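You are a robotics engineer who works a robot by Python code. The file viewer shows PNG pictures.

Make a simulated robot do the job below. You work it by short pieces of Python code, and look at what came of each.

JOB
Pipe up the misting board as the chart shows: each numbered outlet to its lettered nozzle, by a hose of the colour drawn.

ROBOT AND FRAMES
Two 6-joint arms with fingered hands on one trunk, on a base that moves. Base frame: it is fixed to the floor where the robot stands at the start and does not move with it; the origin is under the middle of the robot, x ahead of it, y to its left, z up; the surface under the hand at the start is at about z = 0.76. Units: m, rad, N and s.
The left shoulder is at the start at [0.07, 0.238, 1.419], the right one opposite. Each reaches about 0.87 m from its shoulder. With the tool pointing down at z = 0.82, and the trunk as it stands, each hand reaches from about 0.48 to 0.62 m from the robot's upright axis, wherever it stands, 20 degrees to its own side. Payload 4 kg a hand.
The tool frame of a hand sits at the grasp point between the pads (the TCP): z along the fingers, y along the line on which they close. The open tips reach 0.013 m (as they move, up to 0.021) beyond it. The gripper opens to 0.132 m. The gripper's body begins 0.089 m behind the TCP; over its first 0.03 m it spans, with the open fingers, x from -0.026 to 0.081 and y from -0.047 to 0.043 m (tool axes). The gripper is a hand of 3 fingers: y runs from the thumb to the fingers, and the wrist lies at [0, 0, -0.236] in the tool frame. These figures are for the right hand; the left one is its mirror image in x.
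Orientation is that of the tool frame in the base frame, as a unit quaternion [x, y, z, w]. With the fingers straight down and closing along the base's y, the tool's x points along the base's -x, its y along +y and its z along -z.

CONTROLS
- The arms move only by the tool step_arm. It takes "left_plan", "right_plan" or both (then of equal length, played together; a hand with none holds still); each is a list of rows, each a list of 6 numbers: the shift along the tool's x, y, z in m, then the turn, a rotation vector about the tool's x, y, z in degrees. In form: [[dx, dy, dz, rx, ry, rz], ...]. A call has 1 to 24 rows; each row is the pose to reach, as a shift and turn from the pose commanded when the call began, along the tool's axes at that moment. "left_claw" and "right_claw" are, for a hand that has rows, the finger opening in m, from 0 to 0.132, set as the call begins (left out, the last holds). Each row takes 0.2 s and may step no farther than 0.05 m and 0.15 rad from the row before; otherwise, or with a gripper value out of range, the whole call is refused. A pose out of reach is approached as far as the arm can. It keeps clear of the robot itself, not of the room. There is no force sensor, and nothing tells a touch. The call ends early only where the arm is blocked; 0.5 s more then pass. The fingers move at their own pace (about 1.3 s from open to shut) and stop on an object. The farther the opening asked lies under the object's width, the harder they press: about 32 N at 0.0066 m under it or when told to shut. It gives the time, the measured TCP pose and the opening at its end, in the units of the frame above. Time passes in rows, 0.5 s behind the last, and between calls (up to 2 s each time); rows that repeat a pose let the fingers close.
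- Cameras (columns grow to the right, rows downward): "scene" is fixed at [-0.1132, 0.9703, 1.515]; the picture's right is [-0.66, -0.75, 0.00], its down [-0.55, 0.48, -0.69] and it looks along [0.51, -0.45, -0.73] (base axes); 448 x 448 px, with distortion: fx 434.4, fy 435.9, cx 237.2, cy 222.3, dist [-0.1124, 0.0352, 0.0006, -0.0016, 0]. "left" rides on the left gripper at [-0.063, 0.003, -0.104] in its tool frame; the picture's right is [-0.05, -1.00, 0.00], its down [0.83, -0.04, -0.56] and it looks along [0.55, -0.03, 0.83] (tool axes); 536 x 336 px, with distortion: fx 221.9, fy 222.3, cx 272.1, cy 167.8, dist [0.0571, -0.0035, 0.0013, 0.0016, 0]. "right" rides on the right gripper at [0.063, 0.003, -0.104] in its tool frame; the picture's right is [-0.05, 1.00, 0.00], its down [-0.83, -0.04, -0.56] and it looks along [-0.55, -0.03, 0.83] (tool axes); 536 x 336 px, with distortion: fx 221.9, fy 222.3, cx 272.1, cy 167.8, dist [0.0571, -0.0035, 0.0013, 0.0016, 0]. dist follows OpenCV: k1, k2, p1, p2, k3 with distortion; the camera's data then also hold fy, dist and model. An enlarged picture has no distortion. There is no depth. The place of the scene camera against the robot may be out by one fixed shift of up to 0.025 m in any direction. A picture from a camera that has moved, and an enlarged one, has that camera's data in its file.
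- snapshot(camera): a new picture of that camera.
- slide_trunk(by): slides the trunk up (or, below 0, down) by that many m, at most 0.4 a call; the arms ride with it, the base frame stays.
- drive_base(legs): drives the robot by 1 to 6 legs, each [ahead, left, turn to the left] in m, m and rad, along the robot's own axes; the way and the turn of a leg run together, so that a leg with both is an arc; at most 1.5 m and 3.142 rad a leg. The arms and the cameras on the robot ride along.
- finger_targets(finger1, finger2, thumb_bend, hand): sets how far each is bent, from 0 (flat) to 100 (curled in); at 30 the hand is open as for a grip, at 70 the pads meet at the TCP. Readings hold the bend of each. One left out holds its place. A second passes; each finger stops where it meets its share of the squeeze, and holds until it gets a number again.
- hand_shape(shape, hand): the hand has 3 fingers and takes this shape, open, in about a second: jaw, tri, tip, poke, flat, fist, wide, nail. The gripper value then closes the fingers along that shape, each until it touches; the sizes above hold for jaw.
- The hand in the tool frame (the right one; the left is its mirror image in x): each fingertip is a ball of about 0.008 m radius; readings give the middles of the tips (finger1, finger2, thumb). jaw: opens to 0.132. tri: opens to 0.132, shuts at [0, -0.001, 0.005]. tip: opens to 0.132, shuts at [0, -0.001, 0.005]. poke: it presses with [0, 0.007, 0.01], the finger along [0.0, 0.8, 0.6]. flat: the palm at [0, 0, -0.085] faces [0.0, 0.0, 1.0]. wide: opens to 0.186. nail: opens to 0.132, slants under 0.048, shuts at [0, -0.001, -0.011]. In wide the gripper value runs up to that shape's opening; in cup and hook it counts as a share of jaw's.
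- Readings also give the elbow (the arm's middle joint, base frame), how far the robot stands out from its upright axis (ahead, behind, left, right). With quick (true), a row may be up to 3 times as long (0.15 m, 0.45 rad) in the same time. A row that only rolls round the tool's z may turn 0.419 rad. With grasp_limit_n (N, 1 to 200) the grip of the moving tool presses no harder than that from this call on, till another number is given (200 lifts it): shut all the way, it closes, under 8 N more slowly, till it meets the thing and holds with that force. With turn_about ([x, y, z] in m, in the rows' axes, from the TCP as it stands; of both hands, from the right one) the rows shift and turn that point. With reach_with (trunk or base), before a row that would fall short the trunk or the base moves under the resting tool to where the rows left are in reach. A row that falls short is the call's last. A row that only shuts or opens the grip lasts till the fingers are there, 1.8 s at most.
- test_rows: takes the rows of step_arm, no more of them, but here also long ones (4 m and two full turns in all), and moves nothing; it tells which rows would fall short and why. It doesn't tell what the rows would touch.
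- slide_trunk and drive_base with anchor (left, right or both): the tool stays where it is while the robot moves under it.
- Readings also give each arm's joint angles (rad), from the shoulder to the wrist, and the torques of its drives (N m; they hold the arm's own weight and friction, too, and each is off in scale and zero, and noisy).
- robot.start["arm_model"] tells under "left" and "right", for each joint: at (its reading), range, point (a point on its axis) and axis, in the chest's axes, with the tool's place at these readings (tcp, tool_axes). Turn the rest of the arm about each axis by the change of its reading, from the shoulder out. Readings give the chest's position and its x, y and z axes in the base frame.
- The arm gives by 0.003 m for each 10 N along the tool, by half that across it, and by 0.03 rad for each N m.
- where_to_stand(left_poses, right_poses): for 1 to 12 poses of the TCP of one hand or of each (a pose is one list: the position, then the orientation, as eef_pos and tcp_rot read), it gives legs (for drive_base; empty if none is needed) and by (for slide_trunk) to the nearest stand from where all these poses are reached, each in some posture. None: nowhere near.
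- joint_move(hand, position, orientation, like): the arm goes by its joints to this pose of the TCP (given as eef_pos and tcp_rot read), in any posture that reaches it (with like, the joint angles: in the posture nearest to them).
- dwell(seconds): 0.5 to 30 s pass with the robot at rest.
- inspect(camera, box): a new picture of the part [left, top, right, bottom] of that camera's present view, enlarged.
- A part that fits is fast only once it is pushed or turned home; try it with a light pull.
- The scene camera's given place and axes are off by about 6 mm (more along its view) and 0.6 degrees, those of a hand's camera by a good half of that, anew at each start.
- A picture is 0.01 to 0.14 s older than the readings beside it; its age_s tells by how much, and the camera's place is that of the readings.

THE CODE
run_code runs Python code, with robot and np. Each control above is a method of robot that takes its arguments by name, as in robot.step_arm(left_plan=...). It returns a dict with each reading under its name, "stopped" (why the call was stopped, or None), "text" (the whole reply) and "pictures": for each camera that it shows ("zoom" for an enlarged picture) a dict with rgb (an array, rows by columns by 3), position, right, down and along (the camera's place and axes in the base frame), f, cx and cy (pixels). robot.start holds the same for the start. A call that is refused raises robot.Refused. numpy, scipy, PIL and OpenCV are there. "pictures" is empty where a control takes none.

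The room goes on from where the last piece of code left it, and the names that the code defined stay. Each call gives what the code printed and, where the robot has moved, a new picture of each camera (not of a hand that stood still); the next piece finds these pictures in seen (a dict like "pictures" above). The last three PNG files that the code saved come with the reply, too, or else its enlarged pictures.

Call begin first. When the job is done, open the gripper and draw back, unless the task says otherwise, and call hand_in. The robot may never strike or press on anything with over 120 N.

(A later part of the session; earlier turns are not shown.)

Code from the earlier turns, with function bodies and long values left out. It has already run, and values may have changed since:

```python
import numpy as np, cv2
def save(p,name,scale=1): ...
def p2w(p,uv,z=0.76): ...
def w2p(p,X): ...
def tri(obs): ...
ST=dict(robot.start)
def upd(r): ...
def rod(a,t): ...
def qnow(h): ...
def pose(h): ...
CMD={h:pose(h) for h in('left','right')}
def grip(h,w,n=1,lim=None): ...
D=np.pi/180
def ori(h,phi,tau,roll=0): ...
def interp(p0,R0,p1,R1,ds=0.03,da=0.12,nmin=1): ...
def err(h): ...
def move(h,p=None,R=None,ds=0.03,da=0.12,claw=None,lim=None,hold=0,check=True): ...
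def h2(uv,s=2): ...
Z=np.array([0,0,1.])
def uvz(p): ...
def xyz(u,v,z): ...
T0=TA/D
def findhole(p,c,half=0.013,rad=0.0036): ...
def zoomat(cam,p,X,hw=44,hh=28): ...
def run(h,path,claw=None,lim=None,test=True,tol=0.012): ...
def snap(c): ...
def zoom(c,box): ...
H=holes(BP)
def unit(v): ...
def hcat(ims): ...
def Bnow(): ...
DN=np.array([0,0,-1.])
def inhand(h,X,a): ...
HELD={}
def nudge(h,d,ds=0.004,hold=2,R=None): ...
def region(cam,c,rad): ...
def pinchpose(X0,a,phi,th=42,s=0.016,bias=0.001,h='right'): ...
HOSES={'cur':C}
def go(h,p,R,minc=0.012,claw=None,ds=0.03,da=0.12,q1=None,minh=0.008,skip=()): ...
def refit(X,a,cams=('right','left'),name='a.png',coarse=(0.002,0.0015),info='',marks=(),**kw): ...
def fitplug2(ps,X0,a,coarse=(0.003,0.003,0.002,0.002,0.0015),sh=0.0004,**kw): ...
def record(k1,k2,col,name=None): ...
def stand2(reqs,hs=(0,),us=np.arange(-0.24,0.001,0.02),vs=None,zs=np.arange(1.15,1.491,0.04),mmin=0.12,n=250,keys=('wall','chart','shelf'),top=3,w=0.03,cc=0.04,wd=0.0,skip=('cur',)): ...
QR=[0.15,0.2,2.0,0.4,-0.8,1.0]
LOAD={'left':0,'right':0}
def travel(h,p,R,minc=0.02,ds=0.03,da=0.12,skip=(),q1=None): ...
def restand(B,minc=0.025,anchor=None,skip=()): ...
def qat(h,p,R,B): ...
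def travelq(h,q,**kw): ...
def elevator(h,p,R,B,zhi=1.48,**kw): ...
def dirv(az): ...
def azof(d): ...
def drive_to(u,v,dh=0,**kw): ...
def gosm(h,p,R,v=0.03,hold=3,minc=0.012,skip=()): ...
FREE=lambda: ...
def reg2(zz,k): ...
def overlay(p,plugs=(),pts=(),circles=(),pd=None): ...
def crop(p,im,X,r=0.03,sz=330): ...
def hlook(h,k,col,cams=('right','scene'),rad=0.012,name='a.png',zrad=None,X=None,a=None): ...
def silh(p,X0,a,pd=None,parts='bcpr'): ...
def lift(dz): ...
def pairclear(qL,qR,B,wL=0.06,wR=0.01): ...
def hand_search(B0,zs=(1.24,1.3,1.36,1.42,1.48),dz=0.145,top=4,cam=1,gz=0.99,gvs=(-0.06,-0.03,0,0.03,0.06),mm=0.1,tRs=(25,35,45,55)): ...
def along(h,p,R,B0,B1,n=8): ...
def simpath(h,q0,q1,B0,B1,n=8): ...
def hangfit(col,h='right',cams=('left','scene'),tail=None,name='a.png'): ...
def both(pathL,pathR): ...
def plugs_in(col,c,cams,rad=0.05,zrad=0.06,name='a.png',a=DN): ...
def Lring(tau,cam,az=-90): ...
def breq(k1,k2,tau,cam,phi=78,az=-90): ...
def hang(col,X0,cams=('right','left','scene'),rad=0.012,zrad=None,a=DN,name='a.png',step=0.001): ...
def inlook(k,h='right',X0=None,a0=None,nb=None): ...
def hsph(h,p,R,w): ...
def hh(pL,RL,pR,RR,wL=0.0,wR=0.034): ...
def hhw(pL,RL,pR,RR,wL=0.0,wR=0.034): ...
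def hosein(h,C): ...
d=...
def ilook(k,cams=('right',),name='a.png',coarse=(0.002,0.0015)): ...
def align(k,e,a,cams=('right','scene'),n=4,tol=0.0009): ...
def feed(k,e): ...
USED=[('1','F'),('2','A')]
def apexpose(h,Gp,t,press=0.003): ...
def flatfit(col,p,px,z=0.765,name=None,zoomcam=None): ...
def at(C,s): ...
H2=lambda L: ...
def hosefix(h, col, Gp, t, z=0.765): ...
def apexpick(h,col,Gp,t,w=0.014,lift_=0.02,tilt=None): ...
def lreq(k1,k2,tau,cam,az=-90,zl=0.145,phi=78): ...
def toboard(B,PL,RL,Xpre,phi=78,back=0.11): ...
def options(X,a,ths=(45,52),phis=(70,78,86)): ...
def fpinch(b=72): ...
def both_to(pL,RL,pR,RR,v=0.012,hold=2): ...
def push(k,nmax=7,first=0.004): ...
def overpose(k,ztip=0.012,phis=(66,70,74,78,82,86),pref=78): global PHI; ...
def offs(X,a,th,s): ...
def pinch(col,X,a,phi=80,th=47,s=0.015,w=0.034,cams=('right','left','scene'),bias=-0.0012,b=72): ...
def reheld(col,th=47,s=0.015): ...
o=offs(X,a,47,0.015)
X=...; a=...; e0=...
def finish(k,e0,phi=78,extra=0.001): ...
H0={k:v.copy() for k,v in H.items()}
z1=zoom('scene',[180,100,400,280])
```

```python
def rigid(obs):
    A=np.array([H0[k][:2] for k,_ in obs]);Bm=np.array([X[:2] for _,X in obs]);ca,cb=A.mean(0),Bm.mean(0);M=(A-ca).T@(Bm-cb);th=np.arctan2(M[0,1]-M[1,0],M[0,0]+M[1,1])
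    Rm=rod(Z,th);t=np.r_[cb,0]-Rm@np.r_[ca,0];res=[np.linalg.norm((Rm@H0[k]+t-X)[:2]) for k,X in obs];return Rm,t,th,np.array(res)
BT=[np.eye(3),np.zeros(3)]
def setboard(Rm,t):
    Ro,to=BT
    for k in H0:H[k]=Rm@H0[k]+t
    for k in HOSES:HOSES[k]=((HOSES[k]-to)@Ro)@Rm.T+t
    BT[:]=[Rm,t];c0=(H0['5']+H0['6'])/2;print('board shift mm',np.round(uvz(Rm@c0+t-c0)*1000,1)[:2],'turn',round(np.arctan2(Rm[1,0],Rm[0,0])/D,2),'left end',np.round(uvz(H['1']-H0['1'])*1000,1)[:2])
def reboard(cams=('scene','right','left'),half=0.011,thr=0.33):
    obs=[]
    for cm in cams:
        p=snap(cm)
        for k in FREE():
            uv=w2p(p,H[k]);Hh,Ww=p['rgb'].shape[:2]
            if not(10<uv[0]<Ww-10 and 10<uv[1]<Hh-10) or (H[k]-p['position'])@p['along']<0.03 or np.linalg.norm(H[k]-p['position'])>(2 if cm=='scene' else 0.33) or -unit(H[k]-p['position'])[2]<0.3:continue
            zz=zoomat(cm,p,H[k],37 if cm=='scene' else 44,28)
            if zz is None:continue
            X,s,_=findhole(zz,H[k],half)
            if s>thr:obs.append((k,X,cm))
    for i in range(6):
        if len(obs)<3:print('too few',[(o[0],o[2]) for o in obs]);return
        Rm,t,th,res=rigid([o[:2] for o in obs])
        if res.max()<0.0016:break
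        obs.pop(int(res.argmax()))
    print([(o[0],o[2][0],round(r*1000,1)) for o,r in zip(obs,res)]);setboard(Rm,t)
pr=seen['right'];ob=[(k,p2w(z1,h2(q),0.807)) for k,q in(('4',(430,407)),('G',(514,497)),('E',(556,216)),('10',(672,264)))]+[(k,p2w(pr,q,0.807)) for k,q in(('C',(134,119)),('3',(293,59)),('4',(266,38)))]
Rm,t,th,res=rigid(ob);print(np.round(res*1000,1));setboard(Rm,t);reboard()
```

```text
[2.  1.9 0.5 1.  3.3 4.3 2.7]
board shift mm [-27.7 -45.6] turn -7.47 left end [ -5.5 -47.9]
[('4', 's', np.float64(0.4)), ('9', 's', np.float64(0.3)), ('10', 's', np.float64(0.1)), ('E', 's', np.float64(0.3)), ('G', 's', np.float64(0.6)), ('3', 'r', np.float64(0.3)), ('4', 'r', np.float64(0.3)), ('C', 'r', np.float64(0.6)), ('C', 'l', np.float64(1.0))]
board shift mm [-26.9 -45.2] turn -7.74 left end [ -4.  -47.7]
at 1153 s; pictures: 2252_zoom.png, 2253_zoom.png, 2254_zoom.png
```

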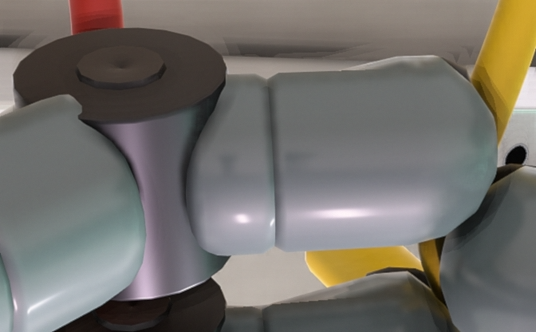

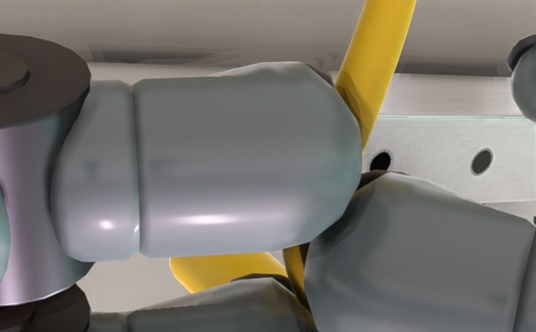

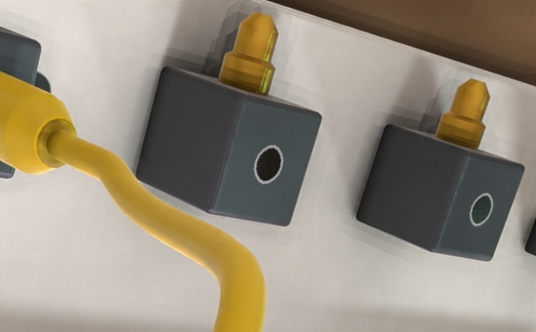

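```python
def camlow(P=None,R=None):
    if P is None:P,R=pose('right')
    return (P+R@np.array([0.066,0,-0.106]))[2]-0.024
def finish(k,e0,phi=78,extra=0.001):
    ims=[]
    if extra:nudge('right',[0,0,-extra],ds=0.002,hold=1)
    up=max(0.003,err('right')[0][2]-e0[2]+0.002);nudge('right',[0,0,up+0.004],ds=0.003,hold=2);print('pull',end=' ');fp,a,im=inlook(k,X0=H[k],a0=DN);ims.append(im)
    nudge('right',[0,0,-0.002],ds=0.002,hold=0);grip('right',0.034,n=3,lim=10);f=dirv(phi)
    dz=max(0.004,0.819-camlow());print('rise',round(dz,3));nudge('right',[0,0,dz],ds=0.005,hold=1)
    nudge('right',-0.025*f+[0,0,0.008],ds=0.01,hold=1);assert np.linalg.norm(err('right')[0]-e0)<0.004,'held back'
    nudge('right',-0.035*f+[0,0,0.012],ds=0.015,hold=2)
    print('free',end=' ');ff,a,im=inlook(k,X0=H[k],a0=DN);ims.append(im);save(hcat(ims),'a.png');USED.append((k,));return ff
B=Bnow();drive_to(B[0]-0.012,B[1]-0.045,B[2]);nudge('left',xyz(-0.012,0.005,0.0),ds=0.008,hold=4)
pr=snap('right');save(hcat([pr['rgb'],snap('left')['rgb']]),'a.png');print(uvz(pose('left')[0]),uvz(pose('right')[0]),uvz(H['3']))
```

```text
base [-0.1286  0.2535  6.7688] None
[0.5257 0.2943 0.9495] [0.4822 0.1827 0.8889] [0.4755 0.3114 0.8069]
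at 1157 s; pictures: scene, right, left, a.png
```

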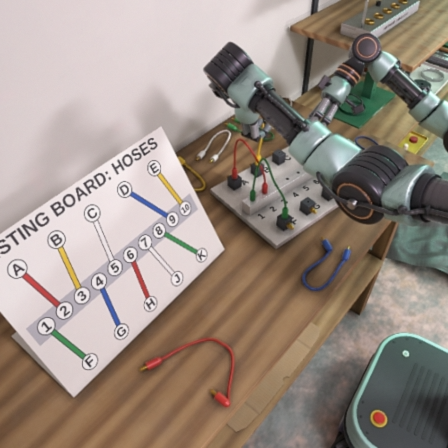

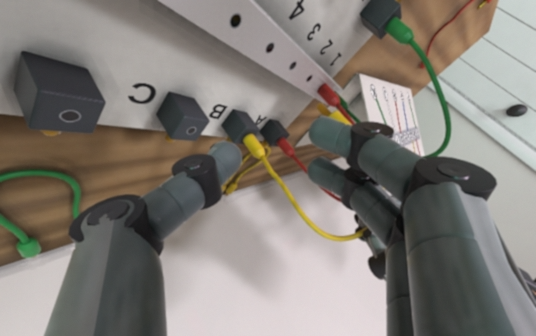

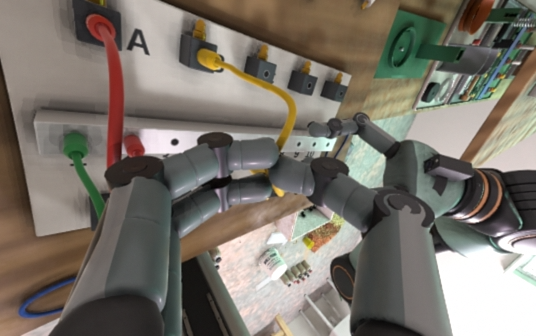

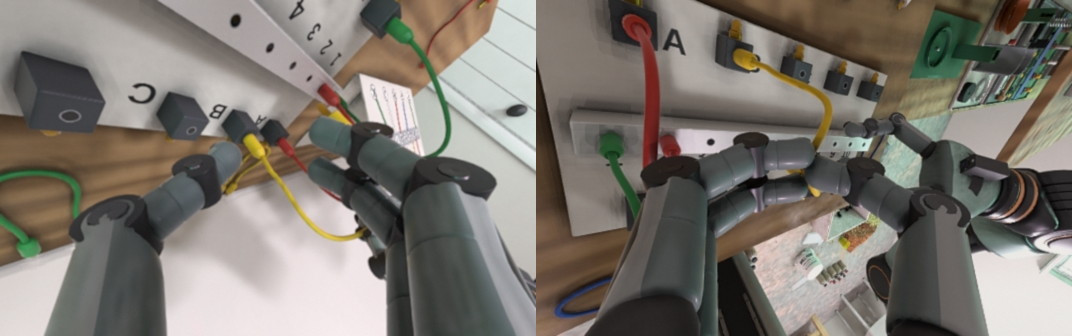

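```python
c,_=tri([(pr,(343,122)),(snap('left'),(260,174))]);print(uvz(c),_)
pp,R=pinchpose(c+0.012*DN,DN,T0+78,47);move('right',pp-0.06*dirv(78),R,ds=0.02,hold=3)
X,a=hang('yellow',c+0.012*DN,cams=('right',),rad=0.02,step=0.002);options(X,a,(47,),(72,78,84))
```

```text
[0.4643 0.2503 0.8813] [0.00035097645725126243, 0.00035097645725136386]
plug [0.4666 0.2522 0.8744] [ 0.011  0.048 -0.999] 1.45 ([(45, 51)], [])
rel L [-0.059 -0.042 -0.075]
47 {72: (0.049, 0.36), 78: (0.051, 0.32), 84: (0.053, 0.27)}
at 1158 s; pictures: scene, right, a.png
```

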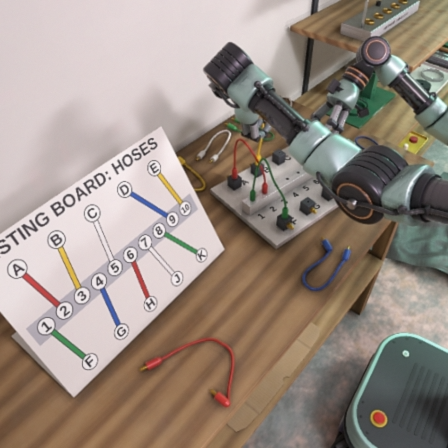

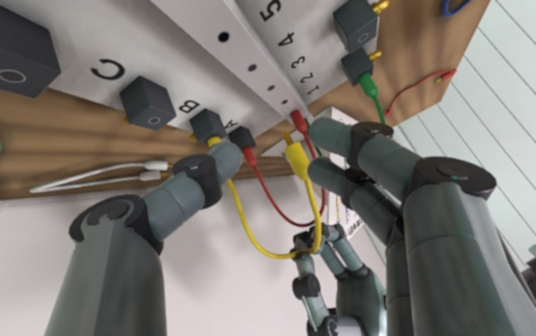

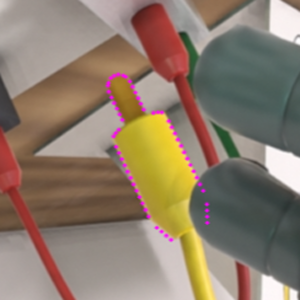

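```python
def fpinch(b=67): return upd(robot.finger_targets(finger1=72,thumb_bend=b,hand='right'))
def lrelease(w=0.026):
    grip('left',w,n=3);LOAD['left']=0;P,R=CMD['left'];move('left',P-0.035*R[:,2]+[0,0,0.008],ds=0.012,hold=0)
X,a=pinch('yellow',X,a,phi=78,cams=('right',),b=67)
lrelease()
RLa=Lring(55,1,-75);travel('left',xyz(0.47,0.42,1.05),RLa,ds=0.04)
X,a=reheld('yellow');pR,RR=overpose('3');move('right',pR,RR,ds=0.01,hold=2,check=False);X,a=reheld('yellow')
e,a=ilook('3',('right','scene'),name='a.png')
```

```text
plug [0.4688 0.2524 0.873 ] [ 0.01   0.033 -0.999] 1.73 ([(51, 57)], [])
plug [0.4687 0.2522 0.8723] [ 0.012  0.028 -1.   ] 1.79 ([(57, 57)], [])
fwd/along/side [-1.7  0.7  0.1] by first fit [-1.4  0.   0.2]
plug [0.4697 0.2512 0.8717] [-0.01   0.016 -1.   ] 1.79 ([(46, 46)], [])
held [-1.5  0.6  1.2] angle 48 [ 11.3  25.7 -13.9]
plug [0.4719 0.2517 0.8701] [ 0.003  0.023 -1.   ] 1.72 ([(44, 46)], [])
held [-1.6  1.   1.4] angle 48 [  9.1  25.7 -14.7]
phi 86 margin 0.3
plug [0.474  0.3116 0.8342] [ 0.007  0.013 -1.   ] 1.71 ([(43, 45)], [])
held [-1.5 -0.6 -0.4] angle 47 [  9.1  25.7 -14.7]
tip-hole mm [-1.35  0.55 13.38] axis [ 0.008  0.015 -1.   ] [(43, 45), (7, 19)] [[0.77, 0.1, 1.0], [0.14, 3.4, 0.0]]
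at 1172 s; pictures: scene, right, left, b.png, a.png
```

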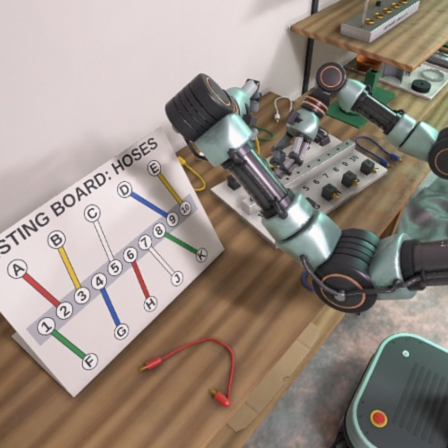

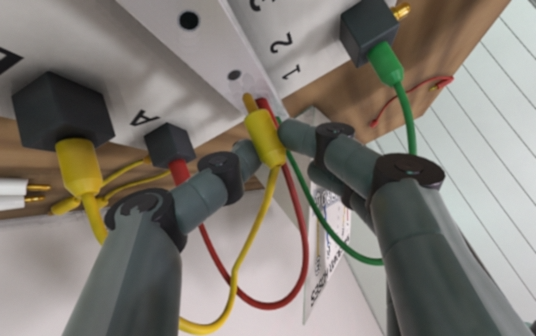

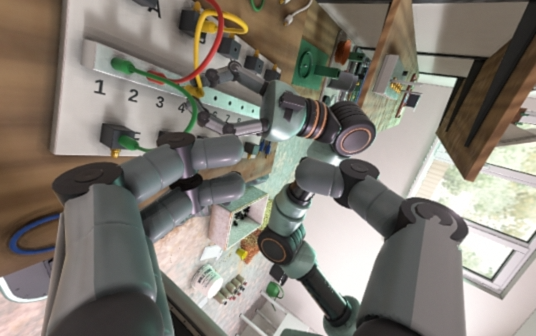

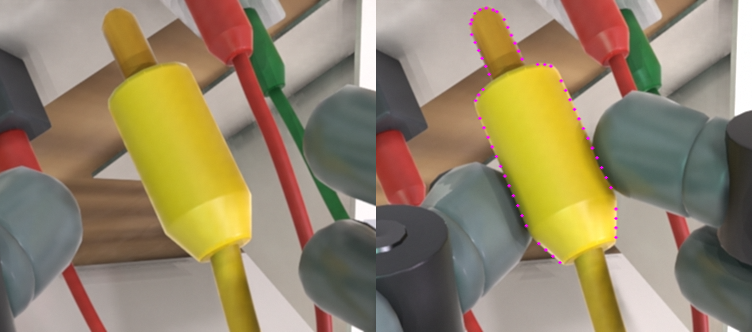

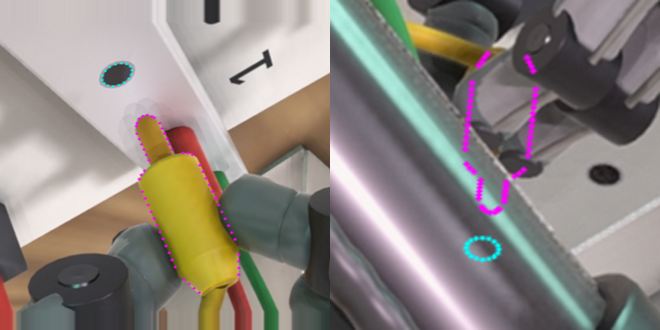

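```python
def insert(k,col,e,a,cams=('right',)):
    global e0
    e,a,ok=align(k,e,a,cams)
    if not ok:return False
    e0=err('right')[0];fz,a=feed(k,e)
    if not(fz<0.0118 and np.linalg.norm(a[:2])<0.15):return False
    nudge('right',[0,0,-max(0.001,fz-0.0075)],ds=0.002,hold=0);grip('right',0.0,n=3,lim=18)
    fz=push(k,nmax=6,first=0.003);print('camlow',round(camlow(),3));return fz<0.0012
ok=insert('3','yellow',e,a)
```

```text
tip-hole mm [-0.23 -0.18  4.14] axis [ 0.001 -0.001 -1.   ] [(48, 48)] [[0.71, 1.8, 1.0]]
face 9.6 off 0.3 axis [-0.03  0.05] [(26, 26)] 4 slip 0.1 err [-0.1 -0.8  1.4] tq [14.2  0.5  1.4  3.2]
3: face 3.6 off 2.0 axis [0.03 0.32] [(10, 13)] 4 slip 1.8 err [0.3 0.6 0.3] tq [14.8 -0.9  1.6  4.7]
camlow 0.838
at 1180 s; pictures: scene, right, b.png, a.png
```

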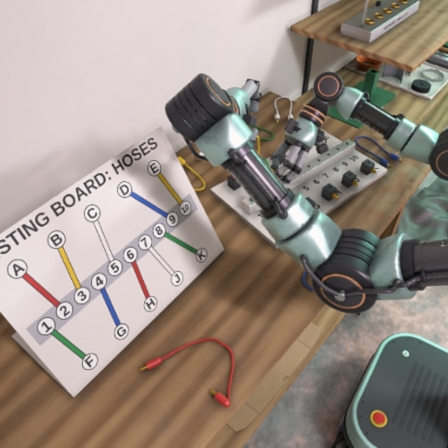

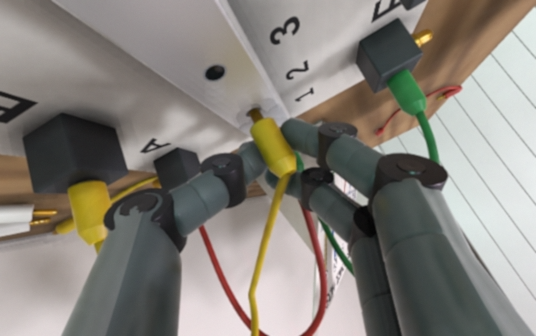

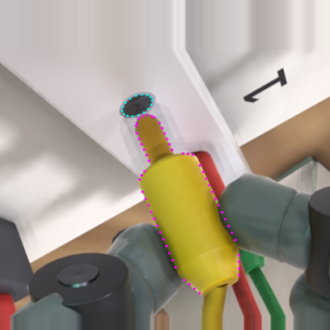

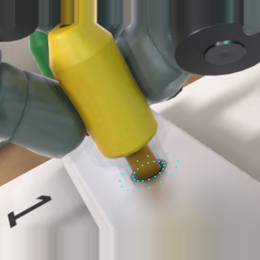

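```python
grip('right',0.032,n=3);nudge('right',[0,0,0.001],hold=3)
X,a=hang('yellow',H['3']+xyz(0,-0.002,0.009),cams=('right',),rad=0.007,a=unit(xyz(0,0.2,-1)));print(np.round(np.array(offs(X,a,47,0.015))*1000,1),np.round(uvz(X-H['3'])*1000,1))
```

```text
plug [0.4745 0.3111 0.8235] [ 0.15   0.321 -0.935] 1.14 ([(29, 32)], [])
[ -3.5 -12.3  -0.6] [-1.  -0.3 16.6]
at 1183 s; pictures: scene, right, a.png
```

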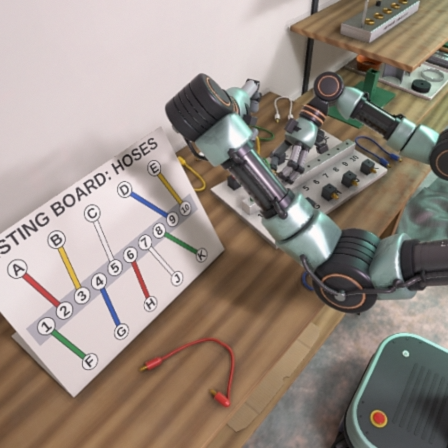

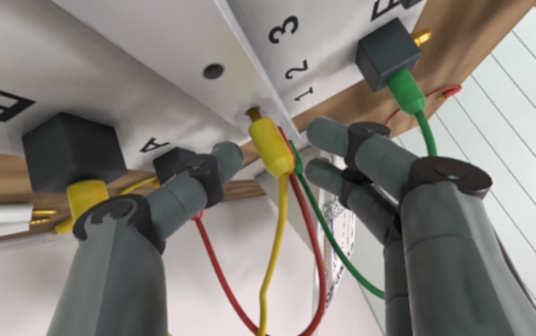

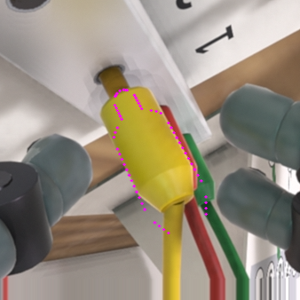

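```python
def tiltfit(k,name='a.png'):
    zz=region('right',H[k]+[0,0,0.018],0.034);best=None
    for tv in(0,0.2,0.4):
        for tu in(-0.12,0.12):
            for d in(0.006,0.011):
                a=unit(xyz(tu,tv,-1));X,a,inl=fitplug2([zz],H[k]-a*d,a,parts='bcr',coarse=(0.003,0.002));off=np.linalg.norm(np.cross(H[k]-X,a));sc=inl[0][0][0]-off*2000
                if best is None or sc>best[0]:best=(sc,X,a,inl,off)
    _,X,a,inl,off=best;print('face',np.round(uvz(X-H[k])*1000,1),np.round(uvz(a),2),inl[0],round(off*1000,1));save(crop(zz,overlay(zz,[(X,a)],circles=[(H[k],0.0036)]),X,0.034,300),name);return X,a
X,a=tiltfit('3');print(np.round(np.array(offs(X,a,47,0.015))*1000,1))
```

```text
face [-0.7 -0.9  9.4] [ 0.1   0.16 -0.98] [(38, 38)] 0.6
[-4.8 -4.7 -0.8]
at 1183 s; pictures: a.png
```

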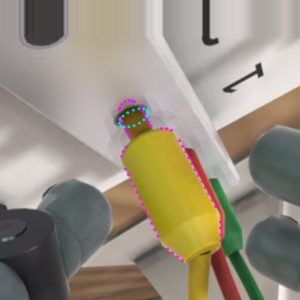

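```python
def setlim(n): return upd(robot.step_arm(right_plan=[[0]*6],grasp_limit_n=n))
o=offs(X,a,47,0.015);f=dirv(PHI);nudge('right',f*(o[0]-0.0003)+a*o[1],ds=0.003,hold=3)
X,a=refit(X,a,('right',),name=None,parts='bcr');print(np.round(np.array(offs(X,a,47,0.015))*1000,1))
setlim(40);fpinch(67);upd(robot.dwell(seconds=1))
X,a=refit(X,a,('right',),name='b.png',parts='bcr');HELD['right']=inhand('right',X,a);print(np.round(np.array(offs(X,a,47,0.015))*1000,1),np.round(np.array(ST['right_fingertips'])[:,1]*1000,1),np.round(uvz(X-H['3'])*1000,1))
```

```text
plug [0.4745 0.3087 0.8161] [ 0.098  0.159 -0.982] ([(37, 38)], []) 
[-1.3  0.3 -0.2]
plug [0.4714 0.2959 0.8266] [ 0.258  0.527 -0.81 ] ([(17, 22)], []) 
[ -9.5 -17.1  -4.9] [  5.7  24.4 -15.4] [ -4.1 -15.5  19.7]
at 1187 s; pictures: scene, right, b.png
```

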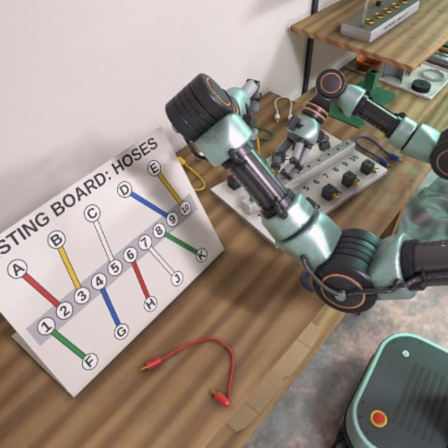

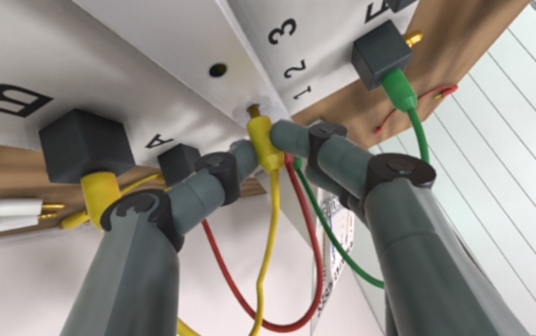

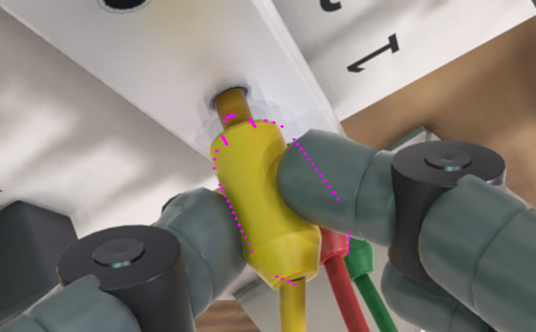

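```python
X,a=tiltfit('3','b.png');HELD['right']=inhand('right',X,a);print(np.round(np.array(offs(X,a,47,0.015))*1000,1))
e0=err('right')[0]
if np.linalg.norm(a[:2])<0.3 and np.linalg.norm((X-H['3'])[:2])<0.004:
    nudge('right',np.r_[a[:2]*0.02,-0.001],ds=0.002,hold=2);fz,a,im=inlook('3');save(im,'c.png')
    if np.linalg.norm(a[:2])<0.2:fz=push('3',nmax=6,first=0.003)
```

```text
face [ 1.2 -2.6 10. ] [-0.02  0.14 -0.99] [(18, 19)] 1.5
[ 2.2 -0.3  0.6]
face 10.3 off 0.0 axis [0.01 0.03] [(19, 19)] 4 slip -2.0 err [-0.2 -0.3  0.7] tq [14.4 -1.5  1.2  4.2]
3: face 9.7 off 0.3 axis [-0.04 -0.01] [(19, 20)] 4 slip -1.9 err [-1.5  0.3  2.9] tq [13.2  0.2  1.1  2.9]
6: face 9.1 off 0.1 axis [ 0.04 -0.06] [(20, 20)] 4 slip -3.9 err [-0.1  1.   2.8] tq [12.6 -0.3  1.6  2.8]
9: face 7.3 off 0.2 axis [ 0.04 -0.05] [(19, 20)] 4 slip -4.2 err [ 0.7 -0.3  3.2] tq [12.   0.4  1.2  2. ]
12: face 6.9 off 0.1 axis [-0.04  0.07] [(21, 21)] 4 slip -9.1 err [-0.5  0.4  2.4] tq [13.8 -0.   1.2  3.2]
15: face 3.8 off 1.3 axis [-0.09 -0.08] [(22, 22)] - slip -11.2 err [ 1.9 -1.7  1.2] tq [11.1 -1.8  1.1  2.5]
18: face 3.6 off 0.9 axis [-0.16 -0.08] [(22, 26)] 4 slip -11.2 err [ 2.9 -1.   5.1] tq [ 8.5 -2.   0.9  0.7]
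at 1194 s; pictures: scene, right, b.png, c.png, a.png
```

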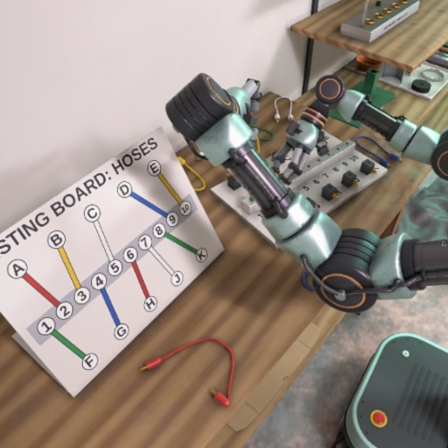

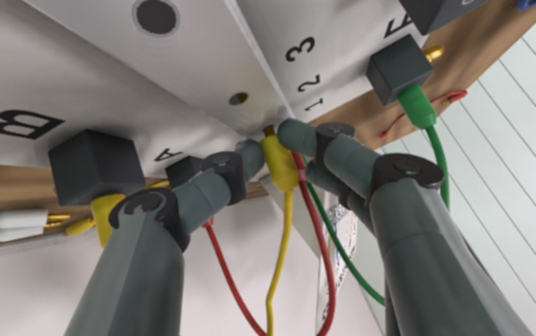

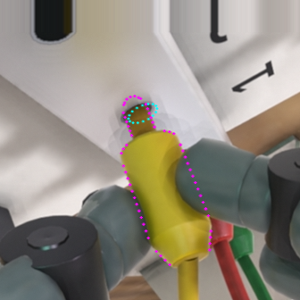

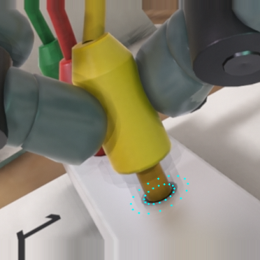

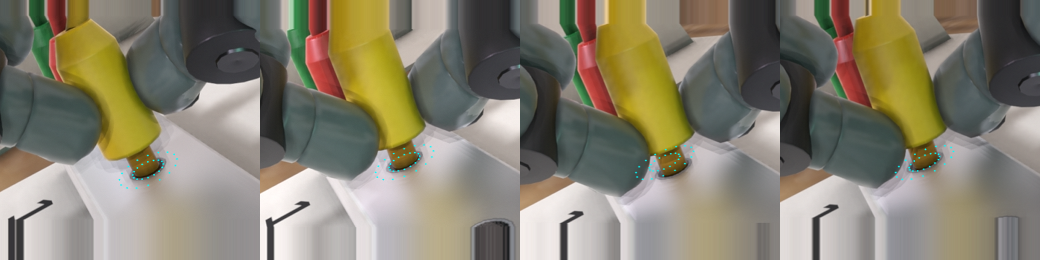

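```python
def regrip(k,s=0.018,bias=0.0008,up=0.012):
    global e0
    nudge('right',[0,0,0.003],hold=0);grip('right',0.032,n=3,lim=18);nudge('right',[0,0,up],ds=0.005,hold=3)
    X,a=tiltfit(k,'b.png');f=dirv(PHI);sd=np.cross(DN,f)
    for i in range(2):
        o=offs(X,a,47,s);print('offs',np.round(np.array(o)*1000,1))
        if abs(o[0]-bias)<0.0011 and abs(o[1])<0.002 and abs(o[2])<0.002:break
        nudge('right',f*(o[0]-bias)+a*o[1]+sd*o[2],ds=0.003,hold=3);X,a=refit(X,a,('right',),name=None,parts='bcr')
    grip('right',0.0,n=3,lim=18);X,a=tiltfit(k,'b.png');HELD['right']=inhand('right',X,a);e0=err('right')[0]
    print('held',np.round(np.array(offs(X,a,47,s))*1000,1),np.round(np.array(ST['right_fingertips'])[:,1]*1000,1));return X,a
X,a=regrip('3')
```

```text
face [-0.2 -0.6  5.6] [ 0.03  0.09 -1.  ] [(38, 38)] 0.1
offs [ 2.1 -2.9  2.3]
plug [0.4755 0.3118 0.8133] [ 0.029  0.07  -0.997] ([(38, 38)], []) 
offs [ 1.8  0.1 -0.3]
face [0.5 0.4 5.8] [ 0.01  0.02 -1.  ] [(23, 27)] 0.7
held [ 3.8  0.2 -1.7] [  9.5   2.4 -14. ]
at 1202 s; pictures: scene, right, b.png
```

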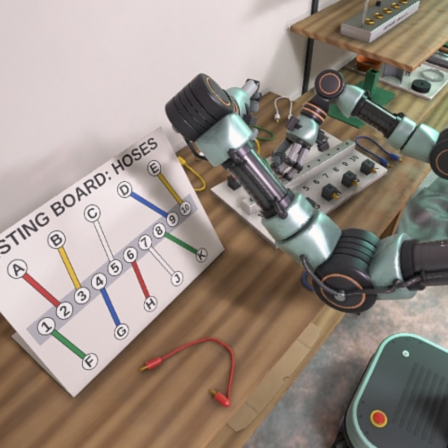

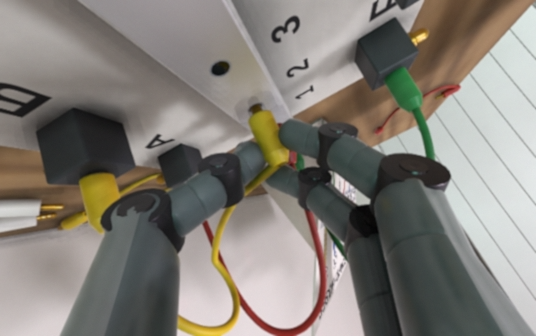

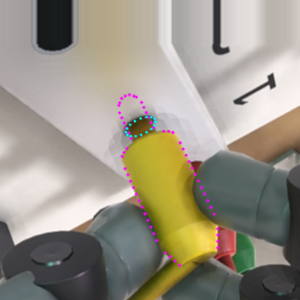

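```python
fz=push('3',nmax=5,first=0.005);print(camlow())
```

```text
5: face 7.0 off 0.2 axis [0.06 0.12] [(21, 22)] 4 slip -1.8 err [-0.2 -0.8  4.1] tq [13.1  0.6  1.2  2.4]
8: face 6.0 off 0.1 axis [0.03 0.05] [(20, 21)] 4 slip -2.4 err [ 0.  -0.7  5.6] tq [12.  -0.1  0.9  1.7]
11: face 5.2 off 0.1 axis [0.03 0.03] [(21, 22)] 4 slip -3.2 err [ 0.6 -0.9  7.5] tq [10.4  1.1  0.7  0.8]
14: face 4.0 off 0.1 axis [ 0.01 -0.01] [(19, 21)] 4 slip -4.0 err [ 0.5 -0.3  8.5] tq [ 9.2  1.2  1.1 -0.5]
17: face -0.6 off 0.0 axis [0.03 0.06] [(20, 22)] 4 slip -4.3 err [-0.1 -0.2  7.8] tq [9.3 0.6 0.9 0. ]
0.83209213231269
at 1206 s; pictures: scene, right, a.png
```

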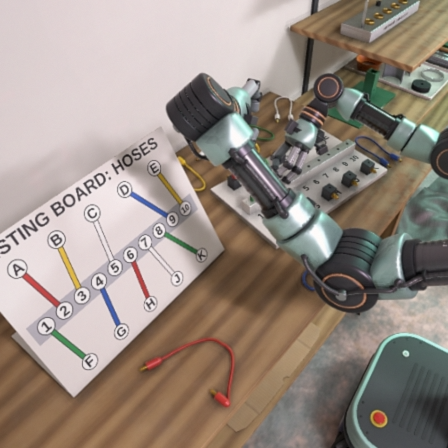

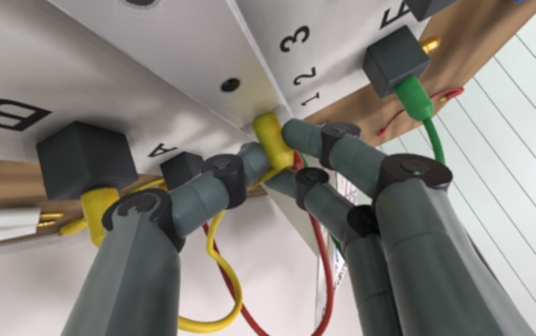

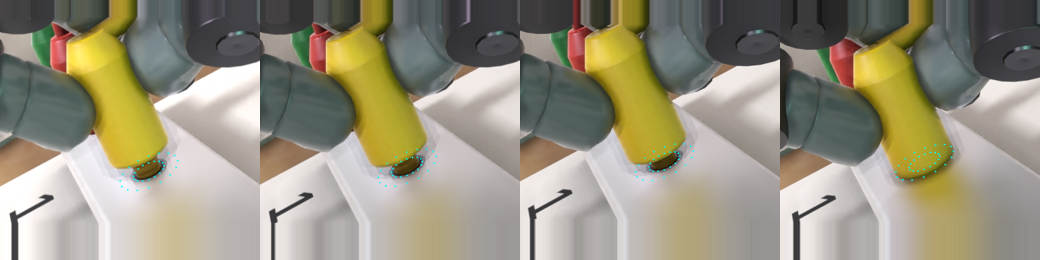

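```python
ff=finish('3',e0,phi=PHI,extra=0);USED=[('1','F'),('2','A'),('3','B')]
nudge('right',-0.04*dirv(PHI)+[0,0,0.03],ds=0.02,hold=1)
reboard(cams=('scene','right'));record('3','B','yellow','b.png')
```

```text
pull face -0.2 off 0.2 axis [-0.05 -0.12] [(20, 20)] 4 slip -2.1 err [-0.9 -0.7 -2.5] tq [20.4 -2.9  1.1  7.2]
rise 0.004
free face 0.9 off 0.0 axis [0.02 0.09] [(37, 38)] 4 slip 24.6 err [-0.6 -0.1  0.7] tq [15.4  1.5  1.3  4. ]
[('4', 's', np.float64(0.6)), ('5', 's', np.float64(0.4)), ('6', 's', np.float64(0.2)), ('7', 's', np.float64(0.3)), ('8', 's', np.float64(0.3)), ('9', 's', np.float64(0.3)), ('10', 's', np.float64(0.3)), ('C', 's', np.float64(0.6)), ('H', 's', np.float64(0.4)), ('J', 's', np.float64(0.3)), ('K', 's', np.float64(0.0)), ('4', 'r', np.float64(1.5)), ('5', 'r', np.float64(1.4))]
board shift mm [-26.3 -45.7] turn -8.07 left end [ -2.4 -48.3]
arch top [0.54   0.3247 0.9185] 124.4
at 1215 s; pictures: scene, right, a.png, b.png
```

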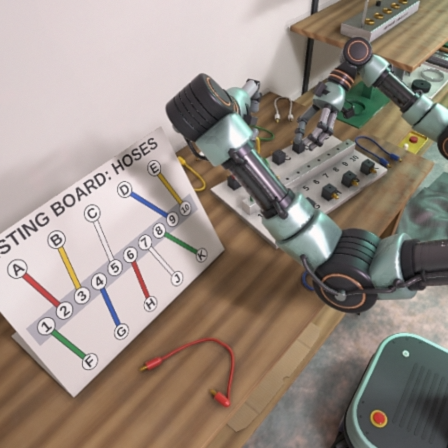

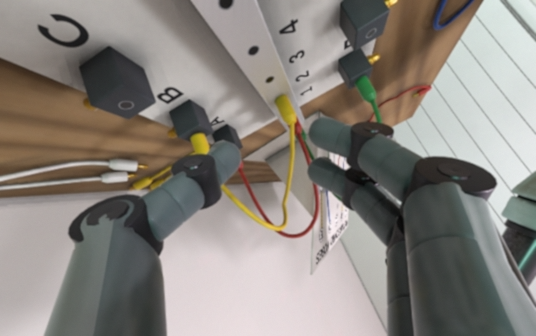

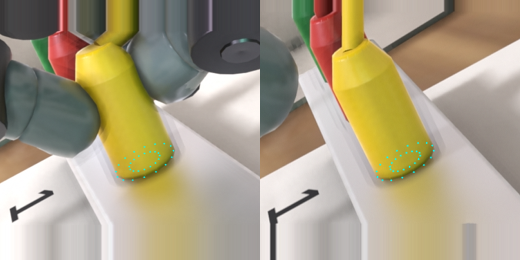

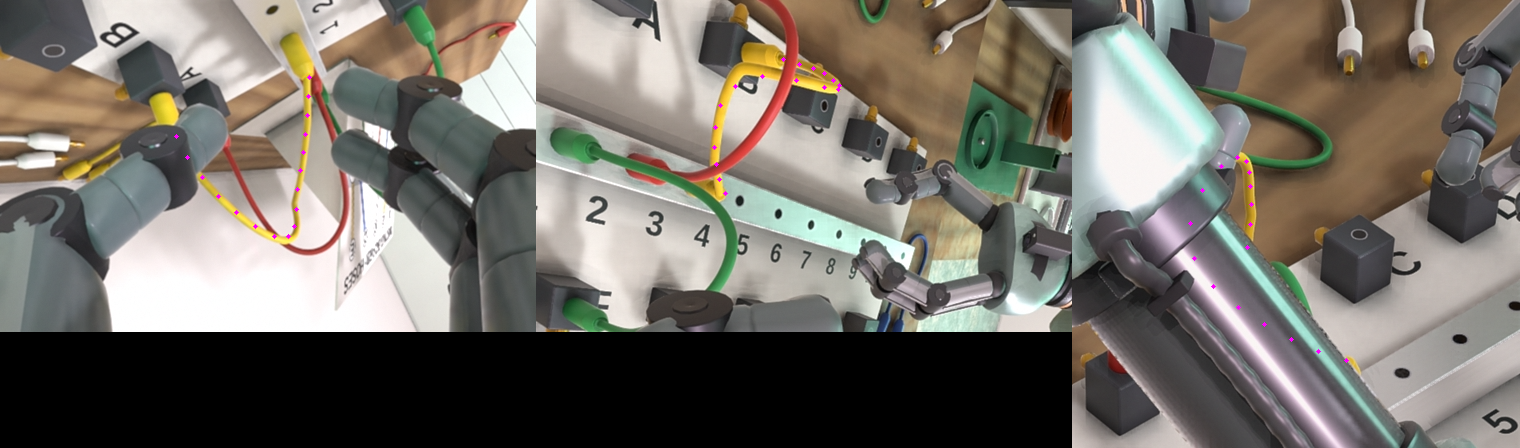

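```python
QT2=np.array([-0.65,0.2,1.3,0,-0.65,0.0])
def tuckL():
    q=np.array([-0.55,0.25,2.2,0.3,-0.7,0.5]);travelq('left',q,ds=0.048,da=0.145);travelq('left',QT2,ds=0.048,da=0.145)
restand(np.r_[Bnow()[:3],1.33]);tuckL()
ax=unit(H['1']-H['10']);gp=(H['10']+H['9'])/2*[1,1,0]+[0,0,0.801];gp0=(H0['10']+H0['9'])/2*[1,1,0]+[0,0,0.801]
Rg=ori('right',T0+azof(ax)-180,0);Rg0=ori('right',T0+azof(H0['1']-H0['10'])-180,0)
o=stand2([('right',gp,Rg,False),('right',gp0,Rg0,False),('right',gp+[0,0,0.06],Rg,False)],hs=(7,),us=np.arange(-0.2,-0.08,0.02),vs=np.arange(0.2,0.46,0.02),top=1);print(o,uvz(gp),uvz(gp0))
grip('right',0.05,n=1);elevator('right',gp+[0,0,0.06],Rg,o[0][0],zhi=1.42,ds=0.045,da=0.14)
```

```text
trunk [-0.1595, 0.2352, 1.3316] None
[(array([-0.14,  0.2 ,  7.  ,  1.35]), 0.12, {'wall': 0.263, 'chart': 0.353, 'shelf': 0.153, 'hose': 0.151, 'arm': 0.184}, array([ 0.4513, -0.075 ,  1.0888, -0.0675, -1.5413, -2.8032]))] [0.432  0.0677 0.801 ] [0.4796 0.1109 0.801 ]
trunk [-0.162, 0.234, 1.4197] None
base [-0.1384  0.2011  6.998 ] None
trunk [-0.1664, 0.179, 1.3506] None
at 1232 s; pictures: scene, right, left
```

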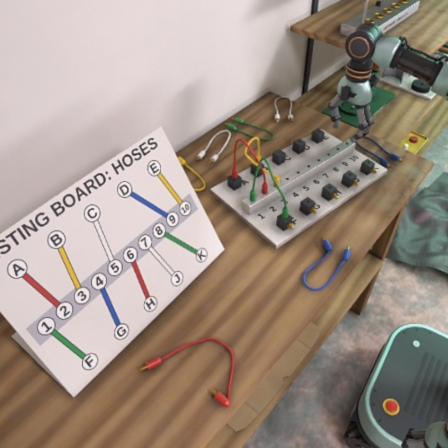

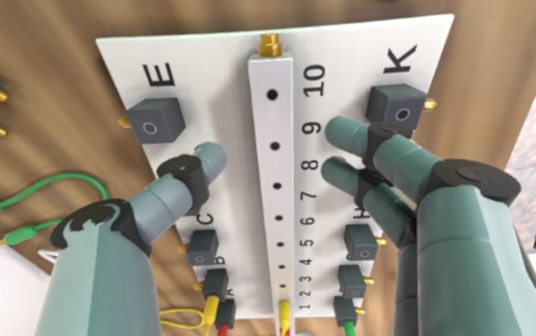

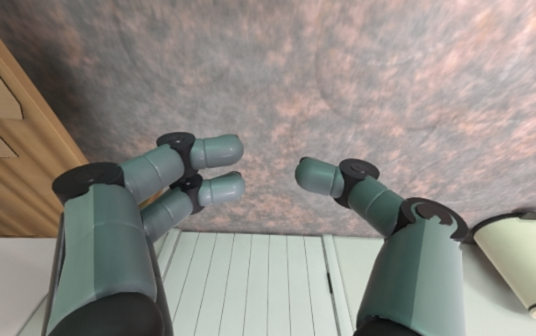

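```python
move('right',gp,Rg,ds=0.012,hold=1);grip('right',0.0,n=3,lim=30);print(ST['right_width'],np.round(uvz(err('right')[0])*1000,1));e1=err('right')[0]
move('right',gp0,Rg0,ds=0.004,da=0.02,hold=3,check=False);d=err('right')[0]-e1;print('lag',np.round(uvz(d)*1000,1))
nudge('right',-d*[0.8,0.8,0],ds=0.003,hold=2);nudge('right',d*[0.8,0.8,0],ds=0.003,hold=1)
grip('right',0.05,n=3);nudge('right',[0,0,0.07],ds=0.015,hold=2)
setboard(np.eye(3),np.zeros(3));reboard(cams=('scene','right'),half=0.018)
save(snap('scene'),'a.png',2)
```

```text
0.0244 [-0.  -0.4 -3.2]
STOPPED None (array([-0.005 , -0.0113, -0.004 ]), array([-0.7659,  0.6899, -0.057 ])) t: 1240.1
left_eef_pos: [-0.1903, 0.5489, 0.5818]
left_tcp_rot: [0.652, 0.754, 0.053, -0.063]
left_width: 0.0252
left_shape: nail
left_bend: [67.0, 68.0, 51.0]
left_fingertips: [[-0.0125, 0.0204, -0.0107], [0.0122, 0.0209, -0.0113], [0.0001, -0.0217, -0.0115]]
left_joint angles: [-0.648, 0.202, 0.0, 1.295, -0.002, -0.642, 0.0]
left_joint torques: [-6.33, 3.64, 0.59, 2.57, 0.05, -0.29, 0.18]
left_elbow: [-0.3412, 0.445, 1.0843]
right_eef_pos: [0.4536, 0.1677, 0.797]
right_tcp_rot: [0.743, -0.67, 0.0, 0.009]
right_width: 0.024
right_shape: jaw
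right_bend: [60.0, 61.0, 64.0]
right_fingertips: [[0.0119, 0.0238, 0.0055], [-0.0124, 0.0234, 0.0045], [0.0, -0.0156, 0.0019]]
right_joint angles: [0.705, -0.11, 0.0, 0.653, -0.093, -1.381, -2.887]
right_joint torques: [21.89, -10.58, 1.29, 7.29, 3.68, 2.78, 0.04]
right_elbow: [0.1758, 0.0653, 1.1253]
right joints allow a turn about the tool's z of: [5.76, 0.0]
trunk travel left (down, up): [-0.797, 0.143]
robot x, y, heading: [-0.1659, 0.1793, 0.267]
stands out: [0.659, 0.271, 0.379, 0.3]
chest position: [-0.1685, 0.1751, 1.351]
chest axes: [[0.9639, 0.2661, 0.0007], [-0.2661, 0.9639, 0.0016], [-0.0002, -0.0018, 1.0]]
Traceback (most recent call last):
  File "code235", line 2, in <module>
    move('right',gp0,Rg0,ds=0.004,da=0.02,hold=3,check=False);d=err('right')[0]-e1;print('lag',np.round(uvz(d)*1000,1))
    ~~~~^^^^^^^^^^^^^^^^^^^^^^^^^^^^^^^^^^^^^^^^^^^^^^^^^^^^^
  File "code6", line 51, in move
    return run(h,path+[path[-1]]*hold,claw,lim)
  File "code23", line 16, in run
    print('STOPPED',r['stopped'],e,r['text'][:1500]);CMD[h]=pose(h);raise RuntimeError('stopped')
                                                                    ^^^^^^^^^^^^^^^^^^^^^^^^^^^^^
RuntimeError: stopped
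at 1240 s; pictures: scene, right
```

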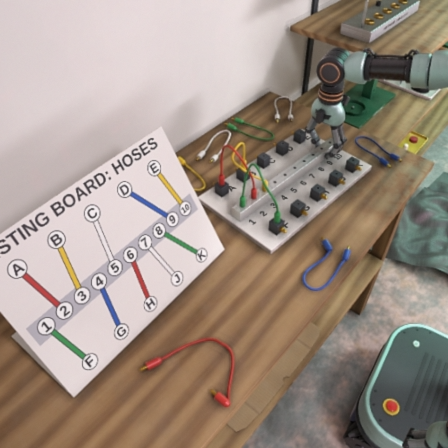

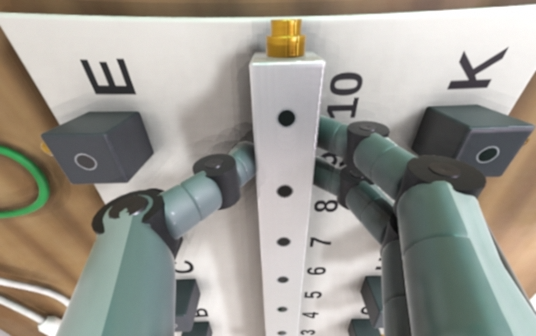

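```python
CMD['right']=(gp0.copy(),Rg0);lag=np.array([0.005,0.0113,0])
run('right',interp(gp0,Rg0,gp0+lag,Rg0,0.003,0.1)+[(gp0+lag,Rg0)]*2,tol=0.03);print(np.round(uvz(pose('right')[0]-gp0)*1000,1))
run('right',interp(gp0+lag,Rg0,gp0,Rg0,0.004,0.1)+[(gp0,Rg0)],tol=0.03)
grip('right',0.05,n=3);nudge('right',[0,0,0.07],ds=0.015,hold=2)
setboard(np.eye(3),np.zeros(3));reboard(cams=('scene','right'),half=0.018)
save(snap('scene'),'a.png',2)
```

```text
[ 1.  -2.6 -5.2]
board shift mm [0. 0.] turn 0.0 left end [0. 0.]
[('4', 's', np.float64(0.1)), ('5', 's', np.float64(0.1)), ('6', 's', np.float64(0.2)), ('7', 's', np.float64(0.1)), ('8', 's', np.float64(0.0)), ('9', 's', np.float64(0.2)), ('10', 's', np.float64(0.3)), ('C', 's', np.float64(0.1)), ('D', 's', np.float64(0.2)), ('E', 's', np.float64(0.1)), ('G', 's', np.float64(0.2)), ('H', 's', np.float64(0.3)), ('J', 's', np.float64(0.1)), ('K', 's', np.float64(0.2)), ('4', 'r', np.float64(0.6)), ('5', 'r', np.float64(0.5)), ('6', 'r', np.float64(0.3)), ('7', 'r', np.float64(0.2)), ('8', 'r', np.float64(0.3)), ('9', 'r', np.float64(0.5)), ('10', 'r', np.float64(0.7)), ('C', 'r', np.float64(0.5)), ('E', 'r', np.float64(0.7)), ('H', 'r', np.float64(0.8)), ('K', 'r', np.float64(1.0))]
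board shift mm [-0.5 -9.4] turn -1.2 left end [ 3.1 -9.6]
at 1247 s; pictures: scene, right, a.png
```

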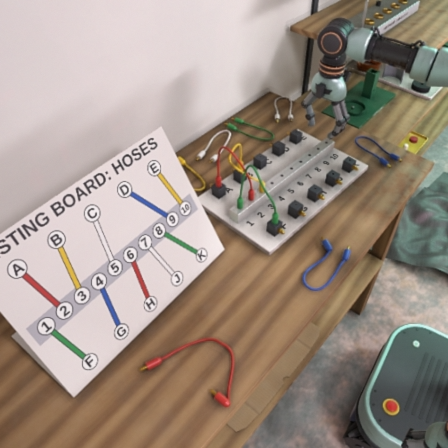

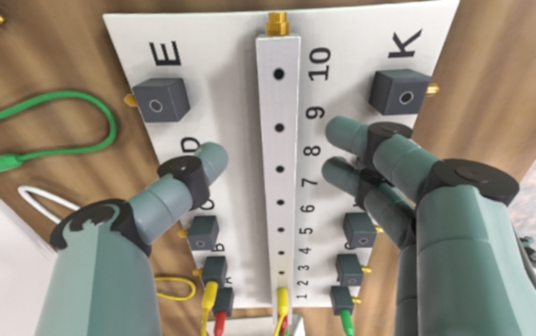

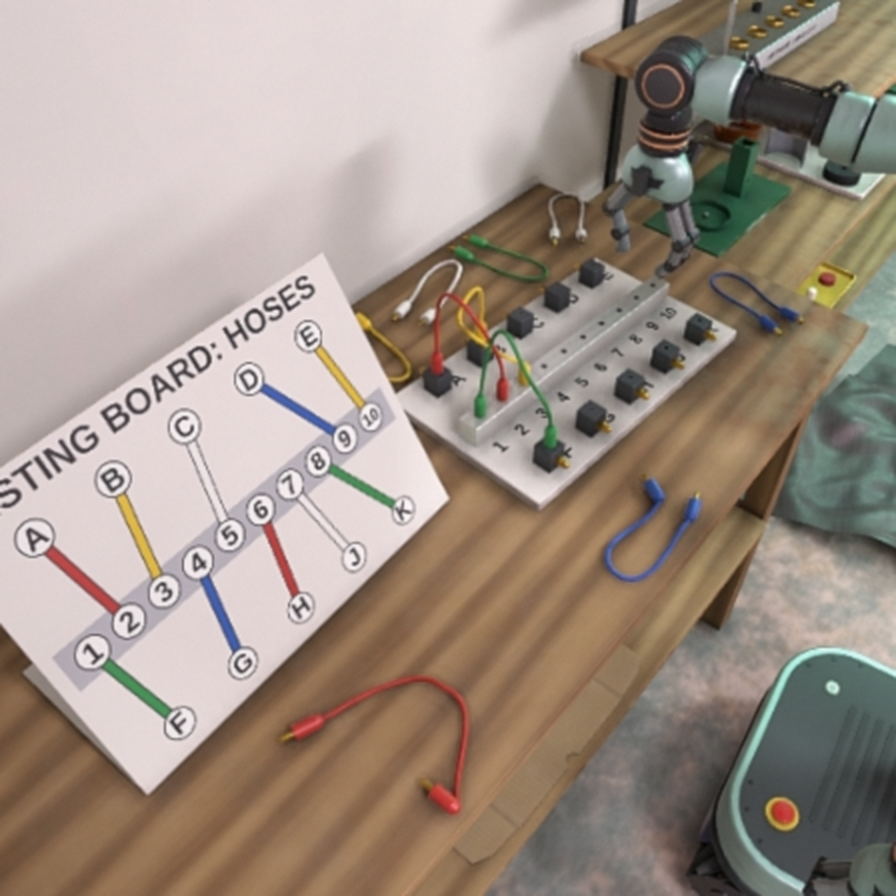

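```python
def inside_t(C,s):
    # tangent signed so that the left hand's two fingers come down inside the bend
    Gp,t=at(C,s);inn=(C[0]+C[-1])/2-Gp;return Gp,(t if np.cross(Z,t)@inn>0 else -t)
def parkR():
    if np.abs(qnow('right')-np.array(QR)).max()>0.05:travelq('right',np.array(QR),ds=0.048,da=0.145)
def pickstand(Gp,t,hs=(0,),us=np.arange(-0.3,0.0,0.02),vs=np.arange(0.0,0.8,0.03),top=1,h='left'):
    pp,R=apexpose(h,Gp,t);o=stand2([(h,pp,R,False),(h,pp+[0,0,0.06],R,False)],hs=hs,us=us,vs=vs,zs=np.arange(1.15,1.34,0.03),top=top,cc=0.05,w=0.014)
    print(np.round(uvz(Gp),3),round(azof(t)),[(np.round(x[0],2),x[1],x[2],np.round(x[3],1)) for x in o]);return o[0][0] if o else None
def topick(Gp,t,B,h='left'):
    pp,R=apexpose(h,Gp,t);p1=pp+[0,0,0.05];q=qat(h,p1,R,B)
    restand(np.r_[Bnow()[:3],1.46])
    if h=='left':parkR()
    if ST[h+'_shape']!='nail':upd(robot.hand_shape(shape='nail',hand=h))
    grip(h,0.014,n=1,lim=5)
    if pose(h)[0][2]<0.85:travelq(h,np.array([-0.55,0.25,2.2,0.3,-0.7,0.5]),ds=0.048,da=0.145)
    travelq(h,q,ds=0.048,da=0.145);restand(B,minc=0.004);go(h,p1,R,minc=0.002,minh=0.002)
C=flatfit('blue',snap('scene'),H2([(659,501),(640,521),(615,540),(608,558),(622,577),(645,576),(670,552),(688,522)]),zoomcam='scene',name='b.png')
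Gp,t=inside_t(C,0.133);B=pickstand(Gp,t)
topick(Gp,t,B);apexpick('left','blue',Gp,t,lift_=0.03)
```

```text
length 0.247 ends [0.283 0.368] [0.243 0.373]
[0.257 0.479 0.765] -161 [(array([-0.1 ,  0.  ,  0.  ,  1.33]), 0.56, {'wall': 0.486, 'chart': 0.164, 'shelf': 0.609, 'hose': 0.115, 'arm': 0.202}, array([-0.2,  0.7,  1.5,  0.7, -1.3, -1.3]))]
trunk [-0.1652, 0.18, 1.4581] None
Traceback (most recent call last):
  File "code237", line 19, in <module>
    topick(Gp,t,B);apexpick('left','blue',Gp,t,lift_=0.03)
    ~~~~~~^^^^^^^^
  File "code237", line 16, in topick
    travelq(h,q,ds=0.048,da=0.145);restand(B,minc=0.004);go(h,p1,R,minc=0.002,minh=0.002)
                                   ~~~~~~~^^^^^^^^^^^^^^
  File "code89", line 53, in restand
    if d and min(d.values())<minc: raise RuntimeError(f'restand clearance {fmt({k:v for k,v in d.items() if v<0.06})}')
                                   ^^^^^^^^^^^^^^^^^^^^^^^^^^^^^^^^^^^^^^^^^^^^^^^^^^^^^^^^^^^^^^^^^^^^^^^^^^^^^^^^^^^^
RuntimeError: restand clearance {'lefttable': 0.038, 'rightshelf': -0.026}
at 1265 s; pictures: scene, right, left, b.png
```

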